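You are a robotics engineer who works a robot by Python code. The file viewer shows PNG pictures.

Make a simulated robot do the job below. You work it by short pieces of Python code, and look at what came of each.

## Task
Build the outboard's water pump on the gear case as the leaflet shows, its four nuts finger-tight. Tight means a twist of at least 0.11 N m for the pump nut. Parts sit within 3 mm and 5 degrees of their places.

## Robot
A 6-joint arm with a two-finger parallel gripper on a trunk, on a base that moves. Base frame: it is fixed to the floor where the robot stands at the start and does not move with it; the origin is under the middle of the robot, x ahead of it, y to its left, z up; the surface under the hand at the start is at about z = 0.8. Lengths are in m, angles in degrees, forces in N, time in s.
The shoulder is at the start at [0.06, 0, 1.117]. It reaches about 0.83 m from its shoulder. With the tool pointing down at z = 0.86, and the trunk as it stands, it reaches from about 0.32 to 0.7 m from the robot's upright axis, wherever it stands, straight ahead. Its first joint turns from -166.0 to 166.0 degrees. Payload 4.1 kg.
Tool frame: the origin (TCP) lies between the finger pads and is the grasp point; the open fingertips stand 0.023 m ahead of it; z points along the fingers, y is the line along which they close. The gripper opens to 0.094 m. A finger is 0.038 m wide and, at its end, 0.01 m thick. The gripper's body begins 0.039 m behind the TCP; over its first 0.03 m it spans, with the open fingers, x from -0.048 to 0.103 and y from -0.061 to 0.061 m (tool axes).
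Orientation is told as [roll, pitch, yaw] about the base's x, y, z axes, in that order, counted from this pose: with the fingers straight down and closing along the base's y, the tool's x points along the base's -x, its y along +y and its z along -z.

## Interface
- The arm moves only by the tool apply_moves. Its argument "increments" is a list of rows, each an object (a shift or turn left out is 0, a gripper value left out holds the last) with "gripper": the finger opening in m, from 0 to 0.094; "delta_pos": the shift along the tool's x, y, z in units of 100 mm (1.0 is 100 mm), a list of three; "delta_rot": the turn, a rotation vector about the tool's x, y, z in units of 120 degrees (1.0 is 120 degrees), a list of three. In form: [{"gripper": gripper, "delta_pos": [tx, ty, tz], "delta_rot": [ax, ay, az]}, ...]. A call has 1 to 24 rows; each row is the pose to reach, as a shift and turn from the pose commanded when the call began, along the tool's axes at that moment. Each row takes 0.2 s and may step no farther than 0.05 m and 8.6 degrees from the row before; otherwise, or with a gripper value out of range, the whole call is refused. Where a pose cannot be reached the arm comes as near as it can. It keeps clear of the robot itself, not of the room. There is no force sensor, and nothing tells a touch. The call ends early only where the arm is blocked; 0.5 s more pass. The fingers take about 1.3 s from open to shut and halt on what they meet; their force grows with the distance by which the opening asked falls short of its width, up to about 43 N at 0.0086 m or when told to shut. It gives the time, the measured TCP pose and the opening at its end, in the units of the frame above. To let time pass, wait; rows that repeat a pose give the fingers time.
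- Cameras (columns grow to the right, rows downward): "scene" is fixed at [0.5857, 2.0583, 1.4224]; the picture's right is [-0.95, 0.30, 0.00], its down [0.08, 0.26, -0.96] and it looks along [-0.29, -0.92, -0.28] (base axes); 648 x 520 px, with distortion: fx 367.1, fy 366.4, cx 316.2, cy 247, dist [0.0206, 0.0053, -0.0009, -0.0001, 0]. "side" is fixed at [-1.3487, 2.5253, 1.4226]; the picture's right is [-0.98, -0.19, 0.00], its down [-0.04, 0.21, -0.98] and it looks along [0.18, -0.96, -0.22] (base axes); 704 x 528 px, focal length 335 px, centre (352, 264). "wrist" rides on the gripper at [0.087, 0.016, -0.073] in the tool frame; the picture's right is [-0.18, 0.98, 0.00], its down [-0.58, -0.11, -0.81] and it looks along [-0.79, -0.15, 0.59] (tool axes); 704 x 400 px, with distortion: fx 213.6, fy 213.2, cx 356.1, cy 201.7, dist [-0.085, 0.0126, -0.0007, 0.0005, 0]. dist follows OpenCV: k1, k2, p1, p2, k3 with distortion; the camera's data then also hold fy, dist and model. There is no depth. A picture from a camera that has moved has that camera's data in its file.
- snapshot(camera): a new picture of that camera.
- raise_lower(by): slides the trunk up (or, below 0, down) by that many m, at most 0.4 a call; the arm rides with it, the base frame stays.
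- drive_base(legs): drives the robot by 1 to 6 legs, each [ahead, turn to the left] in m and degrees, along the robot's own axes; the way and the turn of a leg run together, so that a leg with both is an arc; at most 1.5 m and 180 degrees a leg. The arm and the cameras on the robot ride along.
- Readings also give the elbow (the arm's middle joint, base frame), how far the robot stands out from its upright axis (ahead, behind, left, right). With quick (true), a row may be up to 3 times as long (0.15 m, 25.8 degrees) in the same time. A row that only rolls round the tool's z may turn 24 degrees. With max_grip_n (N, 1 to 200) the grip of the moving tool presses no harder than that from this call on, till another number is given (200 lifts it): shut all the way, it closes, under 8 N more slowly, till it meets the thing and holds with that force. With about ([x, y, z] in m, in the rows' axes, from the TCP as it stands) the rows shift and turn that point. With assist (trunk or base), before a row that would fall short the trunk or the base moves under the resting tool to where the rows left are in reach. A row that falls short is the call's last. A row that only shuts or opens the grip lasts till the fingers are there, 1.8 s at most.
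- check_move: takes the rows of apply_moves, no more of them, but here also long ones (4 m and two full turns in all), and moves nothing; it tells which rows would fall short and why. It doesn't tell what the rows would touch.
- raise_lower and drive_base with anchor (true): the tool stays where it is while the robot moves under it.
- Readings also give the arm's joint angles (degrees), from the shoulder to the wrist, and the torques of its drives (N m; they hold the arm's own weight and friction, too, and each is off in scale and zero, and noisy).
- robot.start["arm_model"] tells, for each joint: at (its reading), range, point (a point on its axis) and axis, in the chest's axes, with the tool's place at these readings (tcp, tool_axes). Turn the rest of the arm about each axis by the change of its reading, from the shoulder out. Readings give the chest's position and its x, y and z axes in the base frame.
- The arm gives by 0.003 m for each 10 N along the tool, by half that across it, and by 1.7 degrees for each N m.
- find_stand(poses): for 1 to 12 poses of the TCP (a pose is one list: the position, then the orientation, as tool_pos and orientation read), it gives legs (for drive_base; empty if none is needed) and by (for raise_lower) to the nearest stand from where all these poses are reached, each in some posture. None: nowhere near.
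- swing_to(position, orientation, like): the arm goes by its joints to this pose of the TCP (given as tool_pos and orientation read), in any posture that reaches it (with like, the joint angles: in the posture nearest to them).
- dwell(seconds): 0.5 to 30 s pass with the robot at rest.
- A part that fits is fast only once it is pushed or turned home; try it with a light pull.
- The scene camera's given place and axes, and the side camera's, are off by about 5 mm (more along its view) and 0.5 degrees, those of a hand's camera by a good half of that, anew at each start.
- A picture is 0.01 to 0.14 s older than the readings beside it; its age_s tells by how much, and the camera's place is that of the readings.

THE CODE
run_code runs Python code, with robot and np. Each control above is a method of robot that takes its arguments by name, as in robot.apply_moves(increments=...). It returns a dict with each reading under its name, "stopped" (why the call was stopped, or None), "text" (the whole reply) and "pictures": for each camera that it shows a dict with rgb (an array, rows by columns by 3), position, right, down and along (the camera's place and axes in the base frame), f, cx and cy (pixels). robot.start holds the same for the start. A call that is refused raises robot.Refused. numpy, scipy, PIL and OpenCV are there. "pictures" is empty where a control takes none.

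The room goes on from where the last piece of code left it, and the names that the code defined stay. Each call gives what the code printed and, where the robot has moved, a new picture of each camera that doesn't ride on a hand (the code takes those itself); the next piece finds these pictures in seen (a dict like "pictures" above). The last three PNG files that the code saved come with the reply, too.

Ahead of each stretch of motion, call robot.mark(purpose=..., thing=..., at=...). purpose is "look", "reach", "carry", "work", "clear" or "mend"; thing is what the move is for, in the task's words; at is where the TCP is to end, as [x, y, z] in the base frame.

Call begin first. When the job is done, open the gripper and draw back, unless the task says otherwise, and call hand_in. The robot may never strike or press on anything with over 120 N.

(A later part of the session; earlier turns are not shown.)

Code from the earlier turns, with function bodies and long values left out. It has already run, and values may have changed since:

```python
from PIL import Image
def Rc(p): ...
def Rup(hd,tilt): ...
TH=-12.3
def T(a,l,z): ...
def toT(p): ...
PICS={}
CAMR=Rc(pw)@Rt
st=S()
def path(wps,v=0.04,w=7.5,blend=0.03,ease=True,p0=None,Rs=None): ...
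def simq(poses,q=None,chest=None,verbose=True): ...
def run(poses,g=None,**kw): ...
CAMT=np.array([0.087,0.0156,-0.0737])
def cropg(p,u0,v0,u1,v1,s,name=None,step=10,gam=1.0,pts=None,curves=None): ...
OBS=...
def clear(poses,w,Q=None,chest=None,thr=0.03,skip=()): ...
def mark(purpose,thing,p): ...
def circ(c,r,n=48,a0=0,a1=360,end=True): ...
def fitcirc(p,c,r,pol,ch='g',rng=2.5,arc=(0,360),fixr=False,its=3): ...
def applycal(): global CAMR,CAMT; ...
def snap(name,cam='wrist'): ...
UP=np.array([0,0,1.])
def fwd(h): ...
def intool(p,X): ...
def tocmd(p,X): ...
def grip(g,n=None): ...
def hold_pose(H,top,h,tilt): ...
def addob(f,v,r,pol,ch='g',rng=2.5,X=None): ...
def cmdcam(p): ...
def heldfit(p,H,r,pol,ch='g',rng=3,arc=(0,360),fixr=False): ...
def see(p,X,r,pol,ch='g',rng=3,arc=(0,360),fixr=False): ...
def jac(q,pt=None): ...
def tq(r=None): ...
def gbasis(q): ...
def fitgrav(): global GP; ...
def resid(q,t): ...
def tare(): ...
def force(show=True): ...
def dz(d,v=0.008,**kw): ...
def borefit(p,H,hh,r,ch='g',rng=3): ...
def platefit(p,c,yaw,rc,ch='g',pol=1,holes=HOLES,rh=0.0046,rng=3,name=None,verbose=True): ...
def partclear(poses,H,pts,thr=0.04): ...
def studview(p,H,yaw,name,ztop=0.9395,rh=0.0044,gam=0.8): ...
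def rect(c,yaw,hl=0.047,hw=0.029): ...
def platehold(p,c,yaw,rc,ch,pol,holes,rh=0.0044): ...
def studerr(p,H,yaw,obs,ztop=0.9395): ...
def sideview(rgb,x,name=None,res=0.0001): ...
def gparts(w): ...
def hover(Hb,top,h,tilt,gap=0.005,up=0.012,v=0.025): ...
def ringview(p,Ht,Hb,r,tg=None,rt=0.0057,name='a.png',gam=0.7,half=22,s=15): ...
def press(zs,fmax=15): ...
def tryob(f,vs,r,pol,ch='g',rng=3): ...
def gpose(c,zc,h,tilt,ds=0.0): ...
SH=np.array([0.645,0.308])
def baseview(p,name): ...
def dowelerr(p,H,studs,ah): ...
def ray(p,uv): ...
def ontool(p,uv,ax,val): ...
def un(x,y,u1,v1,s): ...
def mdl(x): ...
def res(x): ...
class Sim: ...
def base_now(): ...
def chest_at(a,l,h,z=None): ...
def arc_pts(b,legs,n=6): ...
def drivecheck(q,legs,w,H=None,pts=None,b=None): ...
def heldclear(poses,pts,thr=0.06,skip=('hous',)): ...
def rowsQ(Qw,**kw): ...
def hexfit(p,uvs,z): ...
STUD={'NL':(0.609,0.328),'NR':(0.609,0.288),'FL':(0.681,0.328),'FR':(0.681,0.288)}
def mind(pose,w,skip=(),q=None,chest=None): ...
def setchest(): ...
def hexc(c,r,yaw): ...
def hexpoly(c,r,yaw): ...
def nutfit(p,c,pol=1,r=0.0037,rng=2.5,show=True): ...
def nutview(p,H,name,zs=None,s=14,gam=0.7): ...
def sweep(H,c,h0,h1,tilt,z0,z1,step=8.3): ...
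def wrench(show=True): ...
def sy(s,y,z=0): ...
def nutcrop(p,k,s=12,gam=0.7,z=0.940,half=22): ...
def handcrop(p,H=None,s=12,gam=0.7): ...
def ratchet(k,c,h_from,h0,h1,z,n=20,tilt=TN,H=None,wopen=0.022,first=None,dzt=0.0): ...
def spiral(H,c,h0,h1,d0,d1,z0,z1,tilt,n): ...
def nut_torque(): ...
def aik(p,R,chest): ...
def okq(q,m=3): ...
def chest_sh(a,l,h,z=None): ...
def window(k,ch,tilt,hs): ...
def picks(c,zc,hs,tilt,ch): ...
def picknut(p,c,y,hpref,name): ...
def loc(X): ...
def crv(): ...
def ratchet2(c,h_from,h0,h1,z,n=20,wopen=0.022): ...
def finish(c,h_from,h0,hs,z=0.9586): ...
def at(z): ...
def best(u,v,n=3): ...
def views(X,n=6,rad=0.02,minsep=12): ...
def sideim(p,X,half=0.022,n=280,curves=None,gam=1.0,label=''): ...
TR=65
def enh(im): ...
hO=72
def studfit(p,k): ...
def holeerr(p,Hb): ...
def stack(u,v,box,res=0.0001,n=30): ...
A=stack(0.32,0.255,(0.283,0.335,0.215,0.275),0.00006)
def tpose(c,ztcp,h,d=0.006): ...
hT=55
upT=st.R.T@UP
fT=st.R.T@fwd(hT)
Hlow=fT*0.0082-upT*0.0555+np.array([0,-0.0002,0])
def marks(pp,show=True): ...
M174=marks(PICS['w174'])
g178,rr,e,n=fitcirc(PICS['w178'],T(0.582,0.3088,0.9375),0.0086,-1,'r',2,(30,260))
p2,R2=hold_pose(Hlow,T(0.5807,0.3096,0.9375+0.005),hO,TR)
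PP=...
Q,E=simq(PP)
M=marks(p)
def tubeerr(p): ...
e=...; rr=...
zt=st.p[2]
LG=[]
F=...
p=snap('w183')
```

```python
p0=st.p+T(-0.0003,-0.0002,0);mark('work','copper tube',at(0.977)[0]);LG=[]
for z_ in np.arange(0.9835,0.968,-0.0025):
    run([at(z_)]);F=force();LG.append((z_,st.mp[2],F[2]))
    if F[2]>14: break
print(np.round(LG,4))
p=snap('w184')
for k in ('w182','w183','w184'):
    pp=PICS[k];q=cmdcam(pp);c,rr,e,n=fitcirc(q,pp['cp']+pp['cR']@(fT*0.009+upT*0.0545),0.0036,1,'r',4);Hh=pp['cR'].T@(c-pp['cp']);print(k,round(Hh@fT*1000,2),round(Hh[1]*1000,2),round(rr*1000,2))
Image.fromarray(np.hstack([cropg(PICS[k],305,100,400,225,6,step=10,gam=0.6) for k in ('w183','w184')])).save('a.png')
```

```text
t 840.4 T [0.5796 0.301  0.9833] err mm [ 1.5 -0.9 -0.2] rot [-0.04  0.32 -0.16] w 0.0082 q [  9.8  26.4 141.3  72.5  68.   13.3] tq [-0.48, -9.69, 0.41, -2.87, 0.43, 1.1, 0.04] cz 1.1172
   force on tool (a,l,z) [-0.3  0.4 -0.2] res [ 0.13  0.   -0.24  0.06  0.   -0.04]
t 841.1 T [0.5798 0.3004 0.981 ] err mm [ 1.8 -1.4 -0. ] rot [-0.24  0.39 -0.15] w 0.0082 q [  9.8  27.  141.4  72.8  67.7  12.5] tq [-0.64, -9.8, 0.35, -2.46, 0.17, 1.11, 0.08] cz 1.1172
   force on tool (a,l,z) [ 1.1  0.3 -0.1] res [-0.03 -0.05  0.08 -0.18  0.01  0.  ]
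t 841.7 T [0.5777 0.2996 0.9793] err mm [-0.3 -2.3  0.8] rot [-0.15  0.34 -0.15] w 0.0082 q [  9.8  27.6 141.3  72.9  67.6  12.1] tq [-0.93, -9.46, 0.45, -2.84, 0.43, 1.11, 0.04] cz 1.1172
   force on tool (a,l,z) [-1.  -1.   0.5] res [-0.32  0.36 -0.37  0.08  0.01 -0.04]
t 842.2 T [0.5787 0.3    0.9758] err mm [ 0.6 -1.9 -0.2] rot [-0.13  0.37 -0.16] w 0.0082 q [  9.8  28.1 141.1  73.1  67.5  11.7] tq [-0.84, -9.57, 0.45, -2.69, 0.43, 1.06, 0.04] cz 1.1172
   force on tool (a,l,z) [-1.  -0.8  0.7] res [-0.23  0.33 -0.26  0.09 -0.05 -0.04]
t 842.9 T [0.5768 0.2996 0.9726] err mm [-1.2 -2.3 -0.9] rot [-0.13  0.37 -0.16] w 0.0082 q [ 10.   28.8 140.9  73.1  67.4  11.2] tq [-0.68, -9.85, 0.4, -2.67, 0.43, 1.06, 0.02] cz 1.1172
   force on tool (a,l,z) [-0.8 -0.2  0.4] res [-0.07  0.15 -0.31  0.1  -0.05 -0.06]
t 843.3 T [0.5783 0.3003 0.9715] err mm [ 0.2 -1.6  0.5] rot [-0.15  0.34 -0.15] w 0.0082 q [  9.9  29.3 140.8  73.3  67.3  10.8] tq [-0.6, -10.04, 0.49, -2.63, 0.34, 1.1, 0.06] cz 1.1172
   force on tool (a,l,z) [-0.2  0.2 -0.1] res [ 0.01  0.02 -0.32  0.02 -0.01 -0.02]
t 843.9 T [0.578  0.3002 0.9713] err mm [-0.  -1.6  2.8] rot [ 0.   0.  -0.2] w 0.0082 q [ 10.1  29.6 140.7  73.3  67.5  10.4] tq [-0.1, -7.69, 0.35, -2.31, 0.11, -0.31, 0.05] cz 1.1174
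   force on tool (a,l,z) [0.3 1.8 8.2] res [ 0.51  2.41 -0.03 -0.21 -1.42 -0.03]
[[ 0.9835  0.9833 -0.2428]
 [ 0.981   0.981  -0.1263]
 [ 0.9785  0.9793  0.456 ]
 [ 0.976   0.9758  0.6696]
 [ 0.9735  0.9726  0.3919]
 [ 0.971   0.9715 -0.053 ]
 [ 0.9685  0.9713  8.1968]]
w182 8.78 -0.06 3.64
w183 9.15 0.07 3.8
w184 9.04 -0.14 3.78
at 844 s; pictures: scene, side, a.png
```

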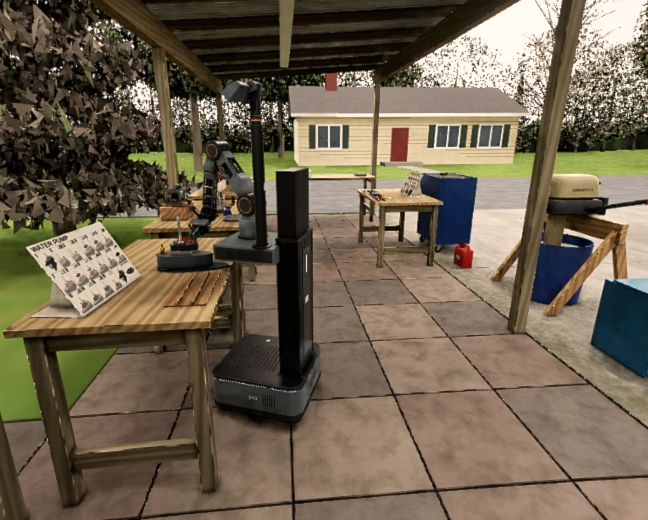

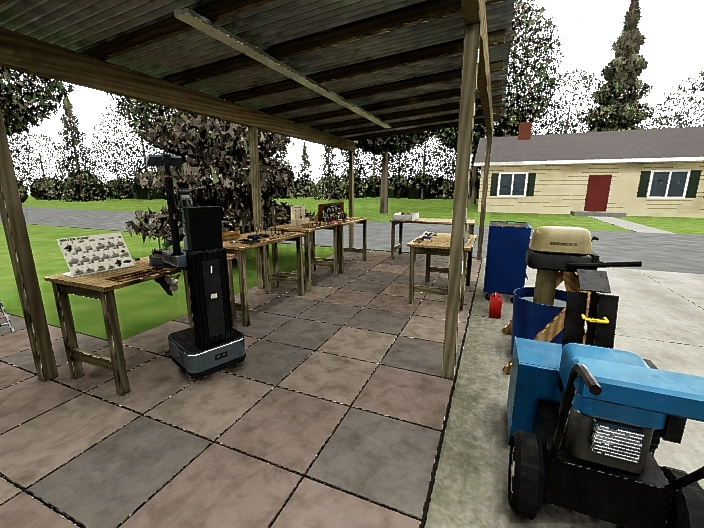

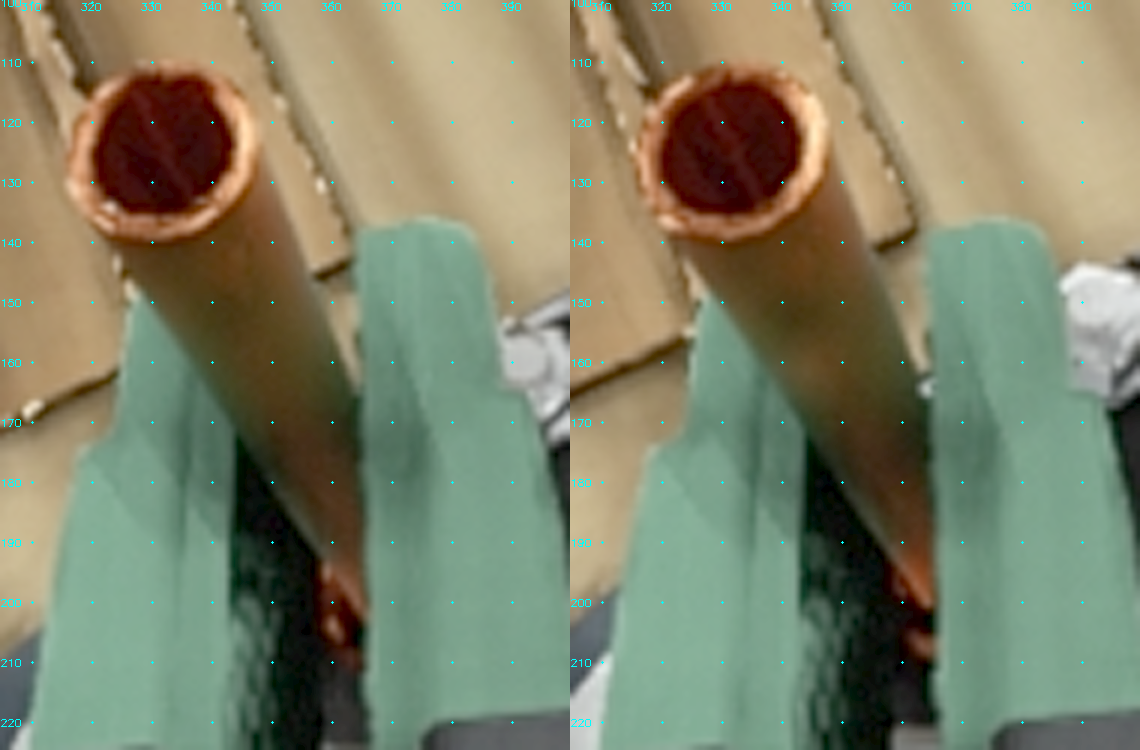

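```python
for z_ in (0.966,0.9645):
    run([at(z_)]);F=force();LG.append((z_,st.mp[2],F[2]))
    if F[2]>19: break
print(np.round(LG[-4:],4))
p=snap('w185')
for k in ('w184','w185'):
    pp=PICS[k];q=cmdcam(pp);c,rr,e,n=fitcirc(q,pp['cp']+pp['cR']@(fT*0.009+upT*0.0545),0.0036,1,'r',4);Hh=pp['cR'].T@(c-pp['cp']);print(k,round(Hh@fT*1000,2),round(Hh[1]*1000,2),round(rr*1000,2))
Image.fromarray(np.hstack([cropg(PICS[k],305,100,430,225,5,step=10,gam=0.6) for k in ('w184','w185')])).save('a.png')
```

```text
t 844.4 T [0.5772 0.2994 0.9709] err mm [-0.9 -2.4  4.9] rot [ 0.24 -0.19  0.01] w 0.0082 q [ 10.2  29.9 140.6  73.4  67.8  10. ] tq [-1.28, -4.47, 0.41, -0.82, -0.24, -2.37, 0.03] cz 1.1173
   force on tool (a,l,z) [-0.9 -2.3 23.1] res [-0.67  5.67  1.43 -0.56 -3.49 -0.05]
[[ 0.9735  0.9726  0.3919]
 [ 0.971   0.9715 -0.053 ]
 [ 0.9685  0.9713  8.1968]
 [ 0.966   0.9709 23.0958]]
w184 9.04 -0.14 3.78
w185 9.06 -0.18 3.83
at 844 s; pictures: scene, side, a.png
```

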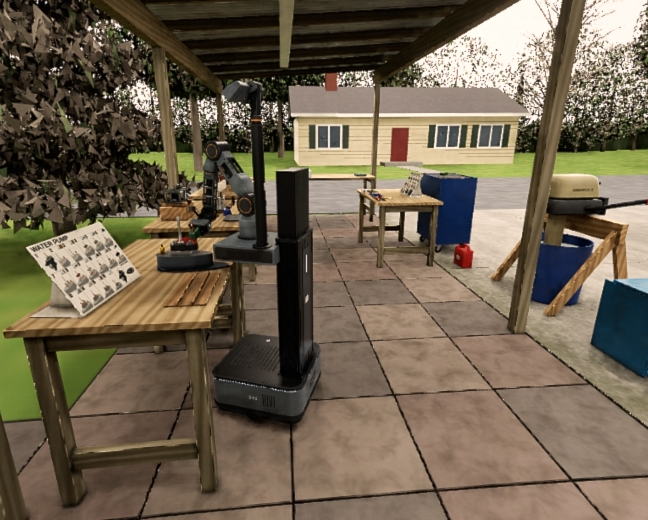

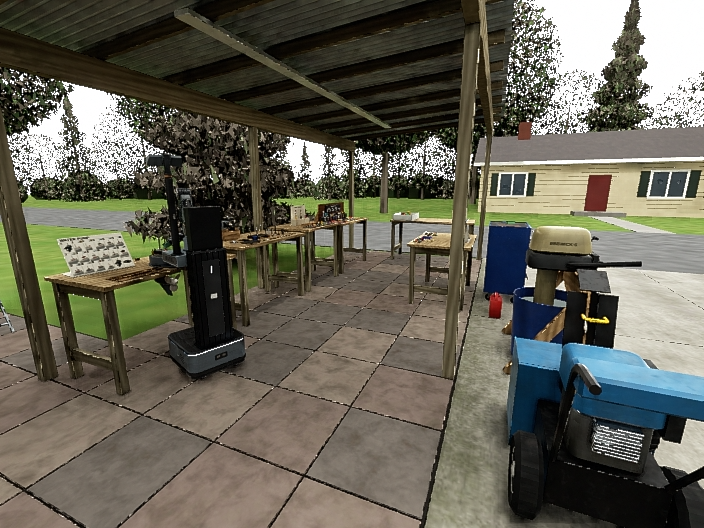

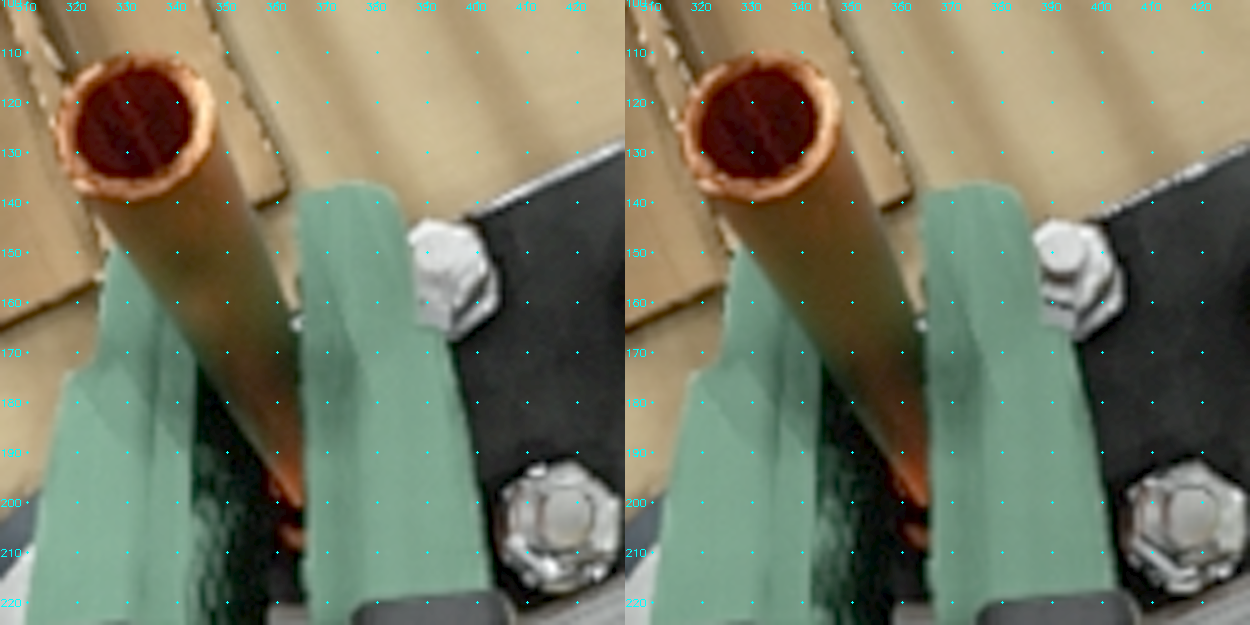

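```python
run([at(0.970),at(0.9727)]);F=force()
```

```text
t 845.2 T [0.5774 0.3011 0.9726] err mm [-0.6 -0.7 -0.1] rot [ 0.    0.2  -0.24] w 0.0081 q [  9.9  28.9 141.   73.3  67.4  10.9] tq [-0.99, -10.31, 0.42, -2.2, 0.33, 1.2, 0.08] cz 1.1178
   force on tool (a,l,z) [-0.3 -1.2 -0.1] res [-0.38 -0.31  0.14  0.    0.09  0.  ]
at 845 s; pictures: scene, side
```

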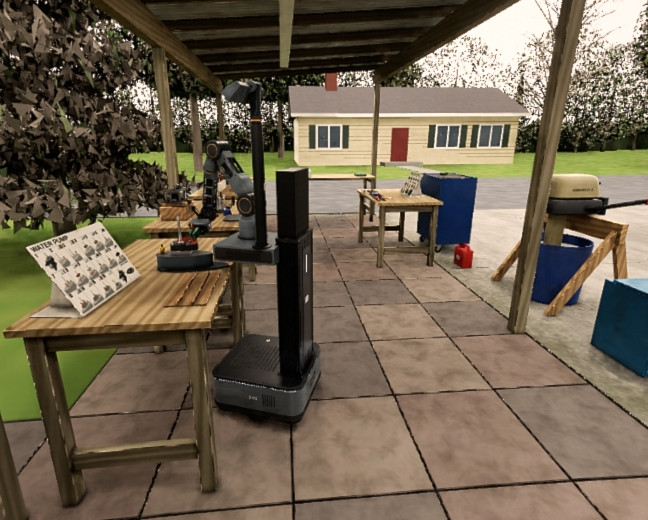

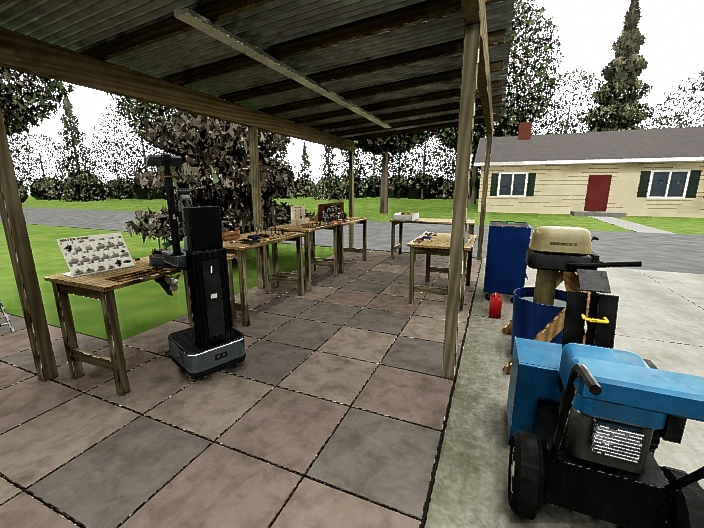

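```python
Gi=A.mean(2);bg=np.median(Gi[150:300,560:800]);D=np.clip(1-Gi/bg,0,None)
def bar(x0,y0,y1,half=45):
    ys=np.arange(y0-50,y1);pr=np.array([D[y,x0-half:x0+half].sum() for y in ys]);lev=np.median(pr[90:]) if len(pr)>110 else pr[-10:].mean()
    i=np.argmax(pr>lev/2);yt=ys[i-1]+(lev/2-pr[i-1])/(pr[i]-pr[i-1])
    xs=[(D[y,x0-half:x0+half]@np.arange(x0-half,x0+half))/D[y,x0-half:x0+half].sum() for y in ys[70:]]
    return yt,np.polyfit(ys[70:],xs,1),lev
S_=bar(495,108,340);U_=bar(341,243,400);R_=bar(712,383,425,35);print(S_,U_,R_)
# slope of the base plate's lower edge and the housing's lower edge
def edge(xs,yf,h=22):
    o=[]
    for x in xs:
        y=int(yf(x));col=Gi[y-h:y+h,x-3:x+4].mean(1);i=np.argmin(col);w_=np.clip(np.percentile(col,60)-col,0,None);o.append((w_@np.arange(y-h,y+h))/w_.sum())
    return np.polyfit(xs,o,1)
print(edge(np.arange(460,600,10),lambda x:628-0.305*(x-430)))
# real rod top and shaft top
for nm,X in (('rod',T(0.7385,0.308,0.923)),('shaft',T(*SH,1.064))):
    vs=[v for v in views(X,40,minsep=3) if np.degrees(np.arcsin(-v[3][2]))<50 and PICS[v[1]]['position'][2]>X[2]-0.05][:6]
    Image.fromarray(np.hstack([sideim(PICS[k],X,half=0.014,n=220,label=k,curves=[circ(X,0.0035 if nm=='rod' else 0.005)[0]]) for z_,k,uv,d in vs])).save('a.png' if nm=='rod' else 'b.png')
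```

```text
(np.float64(104.79927235841751), array([ -0.0143, 497.2415]), np.float32(30.52147)) (np.float64(238.53336876630783), array([ -0.0086, 343.882 ]), np.float32(28.926888)) (np.float64(384.3369962275028), array([ -0.0428, 730.576 ]), np.float32(50.044807))
[ -0.2904 752.5701]
at 845 s; pictures: a.png, b.png
```

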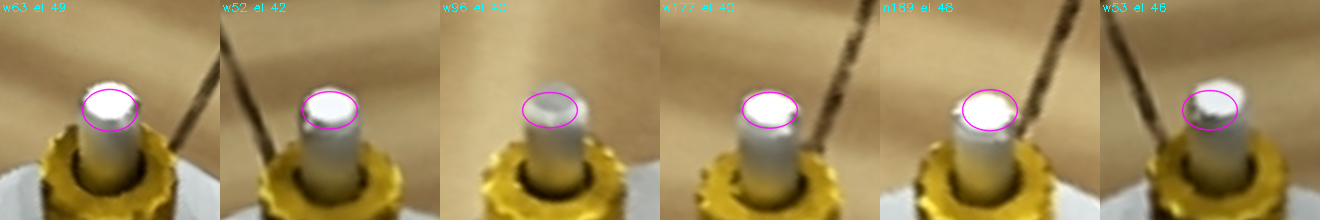

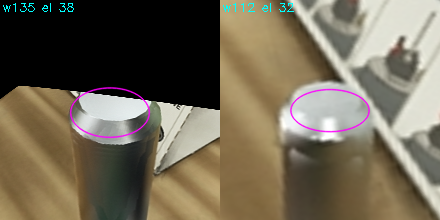

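```python
s0=at(0.9705)[0]
pe,Re=T(0.575,0.135,1.03),Rup(TH+hO,TR)
PP=[(s0,st.R),(s0,st.R),(s0,st.R)]+path([(s0-fwd(hO)*0.045+UP*0.008,st.R),(pe,Re)],v=0.04,blend=0.012,p0=s0)
G=[0.0,0.0,0.034]+[0.034]*2+[0.06]*(len(PP)-5)
OBS['tube']=('c',0.5813,0.3083,0.0047,1.026)
Q,E=simq(PP);clear(PP[2:],G[2:],Q[2:],thr=0.03)
assert E.max()<1
PP=PP[:1]+PP[2:];G=G[:1]+G[2:]
mark('clear','copper tube',pe)
run(PP,g=G)
p=snap('w186');Image.fromarray(p['rgb']).save('b.png')
X=T(0.63,0.308,0.98)
cv=[np.linspace(T(0.5813,0.3083,0.9375),T(0.5813,0.3083,1.0255),10),circ(T(0.5813,0.3083,1.0255),0.0046)[0],np.linspace(T(*SH,0.94),T(*SH,1.064),10)]
Image.fromarray(np.hstack([sideim(p,X,half=0.085,n=700,gam=0.7),sideim(p,X,half=0.085,n=700,gam=0.7,curves=cv)])).save('a.png')
```

```text
n 9 maxerr 0.0 maxstep [6. 1. 5. 7. 4. 4.] min [ 10.  28. 120.  49.  67.  10.] max [ 32.  30. 141.  74.  84.  25.] end [ 32.  29. 120.  49.  84.  25.]
clear: fing-sNR 6.8@1, fing-NR 10.4@1, fing-gro 11.1@0, fing-tube 11.9@0, fing-NL 16.6@0, fing-H 17.2@0, fing-Hn 17.2@0, fing-sNL 18.7@0, fing-ring 24.1@0, fing-shaft 28.1@0, body-tube 28.5@0
t 847.7 T [0.5751 0.1341 1.0286] err mm [ 0.1 -0.9 -1.4] rot [-0.02  0.36 -0.17] w 0.0602 q [ 31.9  28.8 120.   48.7  84.3  25.8] tq [-0.75, -11.99, 0.47, -4.33, 0.7, 0.97, 0.03] cz 1.1181
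at 848 s; pictures: scene, side, b.png, a.png
```

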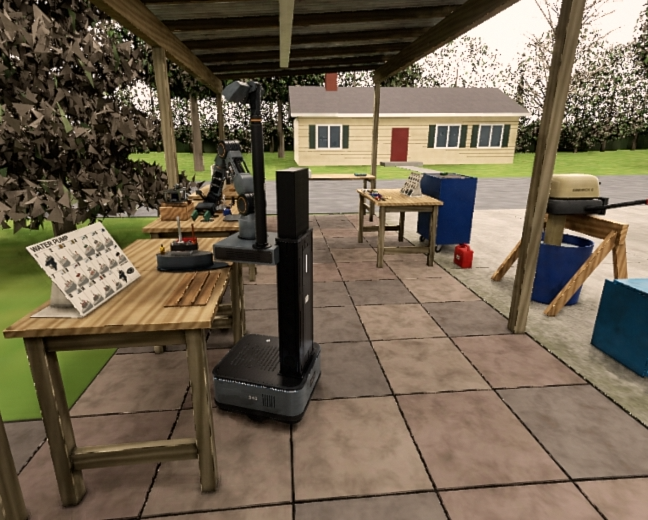

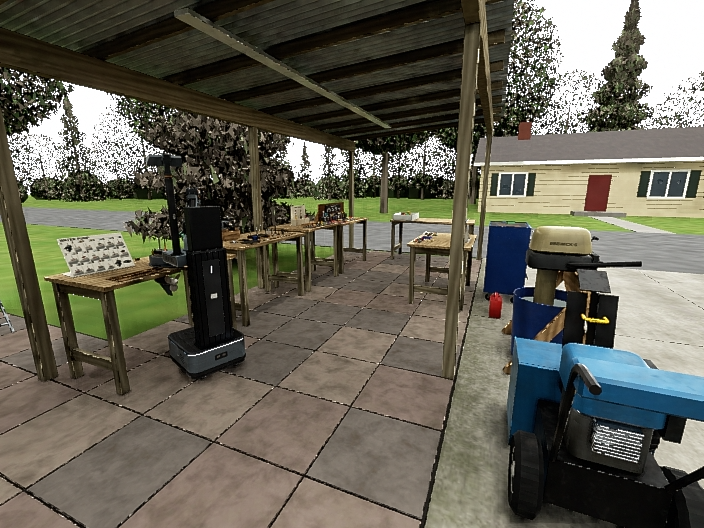

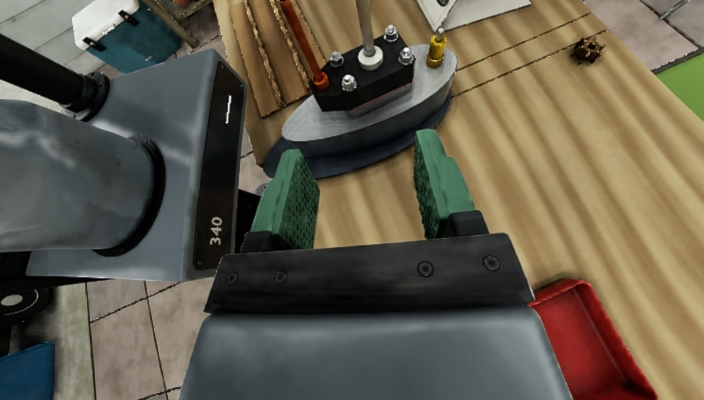

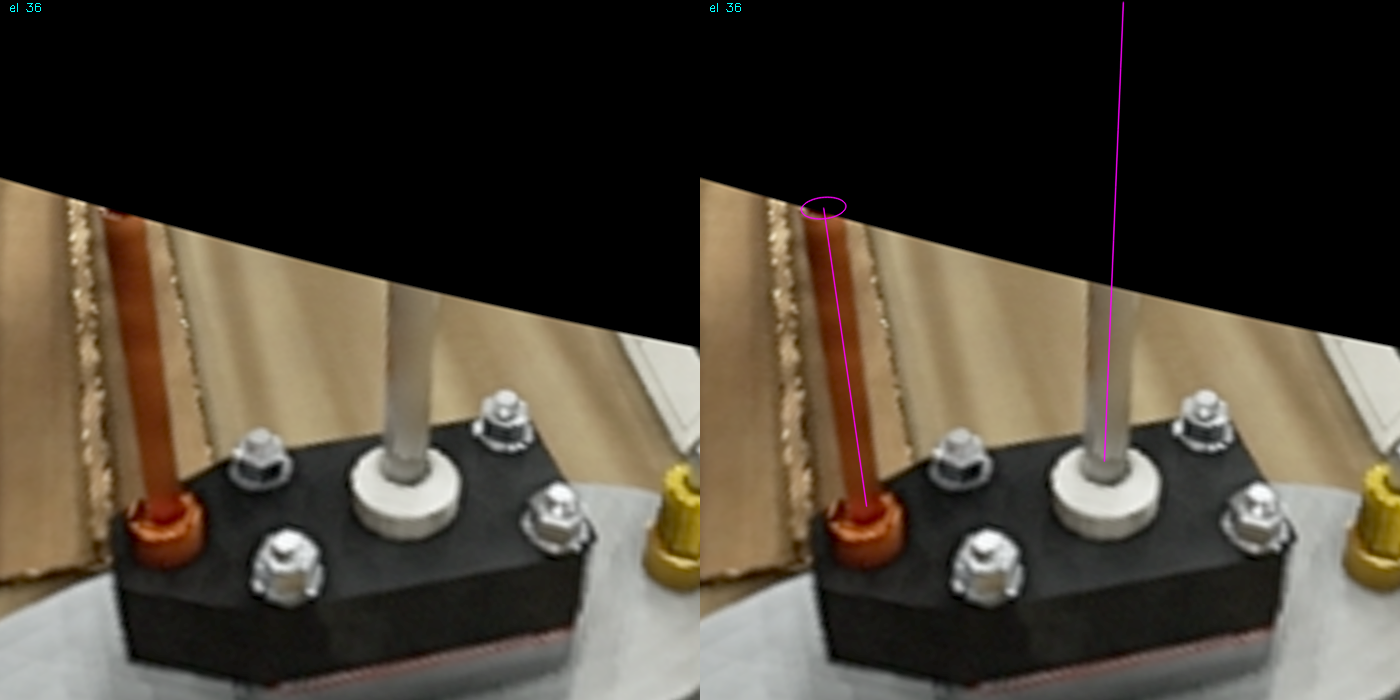

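```python
a0=robot.start['pictures']['scene'];a1=seen['scene']
Image.fromarray(np.vstack([cropg(a0,0,190,270,340,5,step=0),cropg(a1,0,190,270,340,5,step=0)])).save('a.png')
print(toT(st.mp),st.w)
```

```text
[0.5751 0.1341 1.0286] 0.0602
at 848 s; pictures: a.png
```

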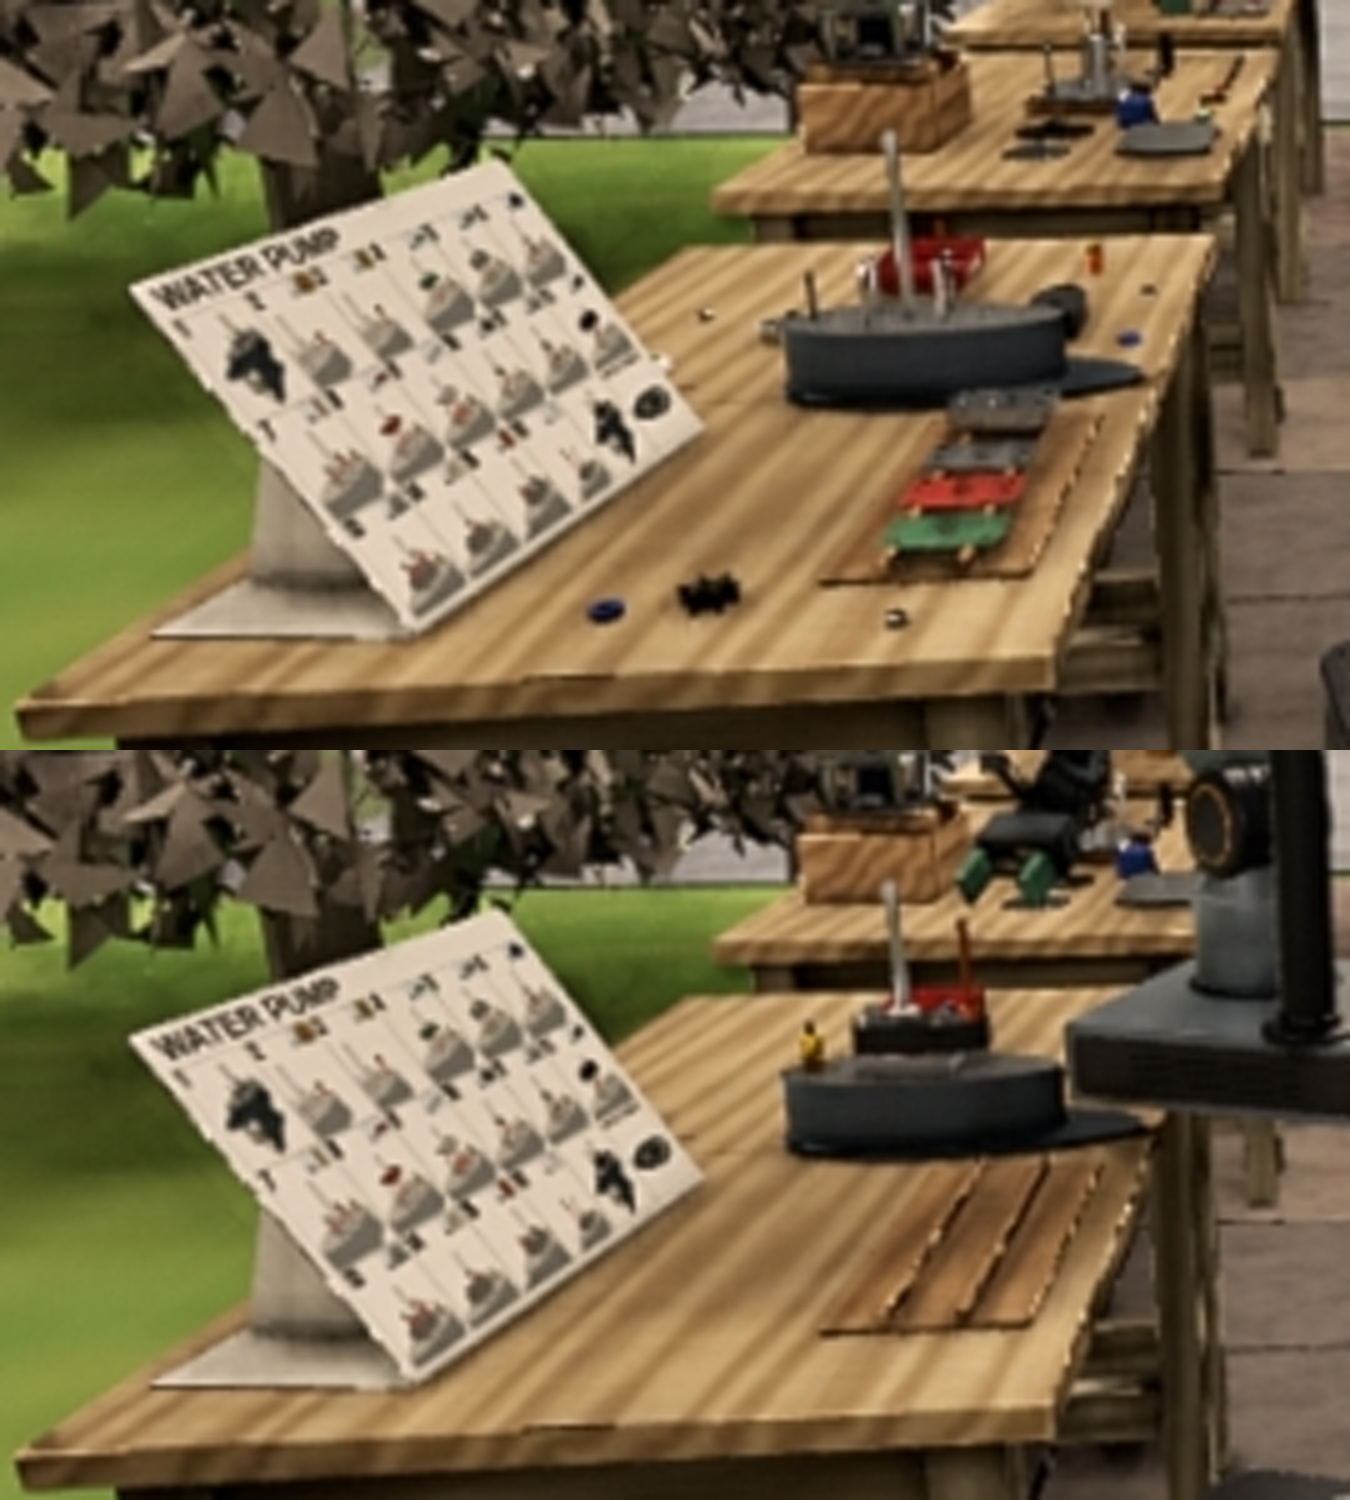

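Request:
hand_in()

```text
Handed in.
```

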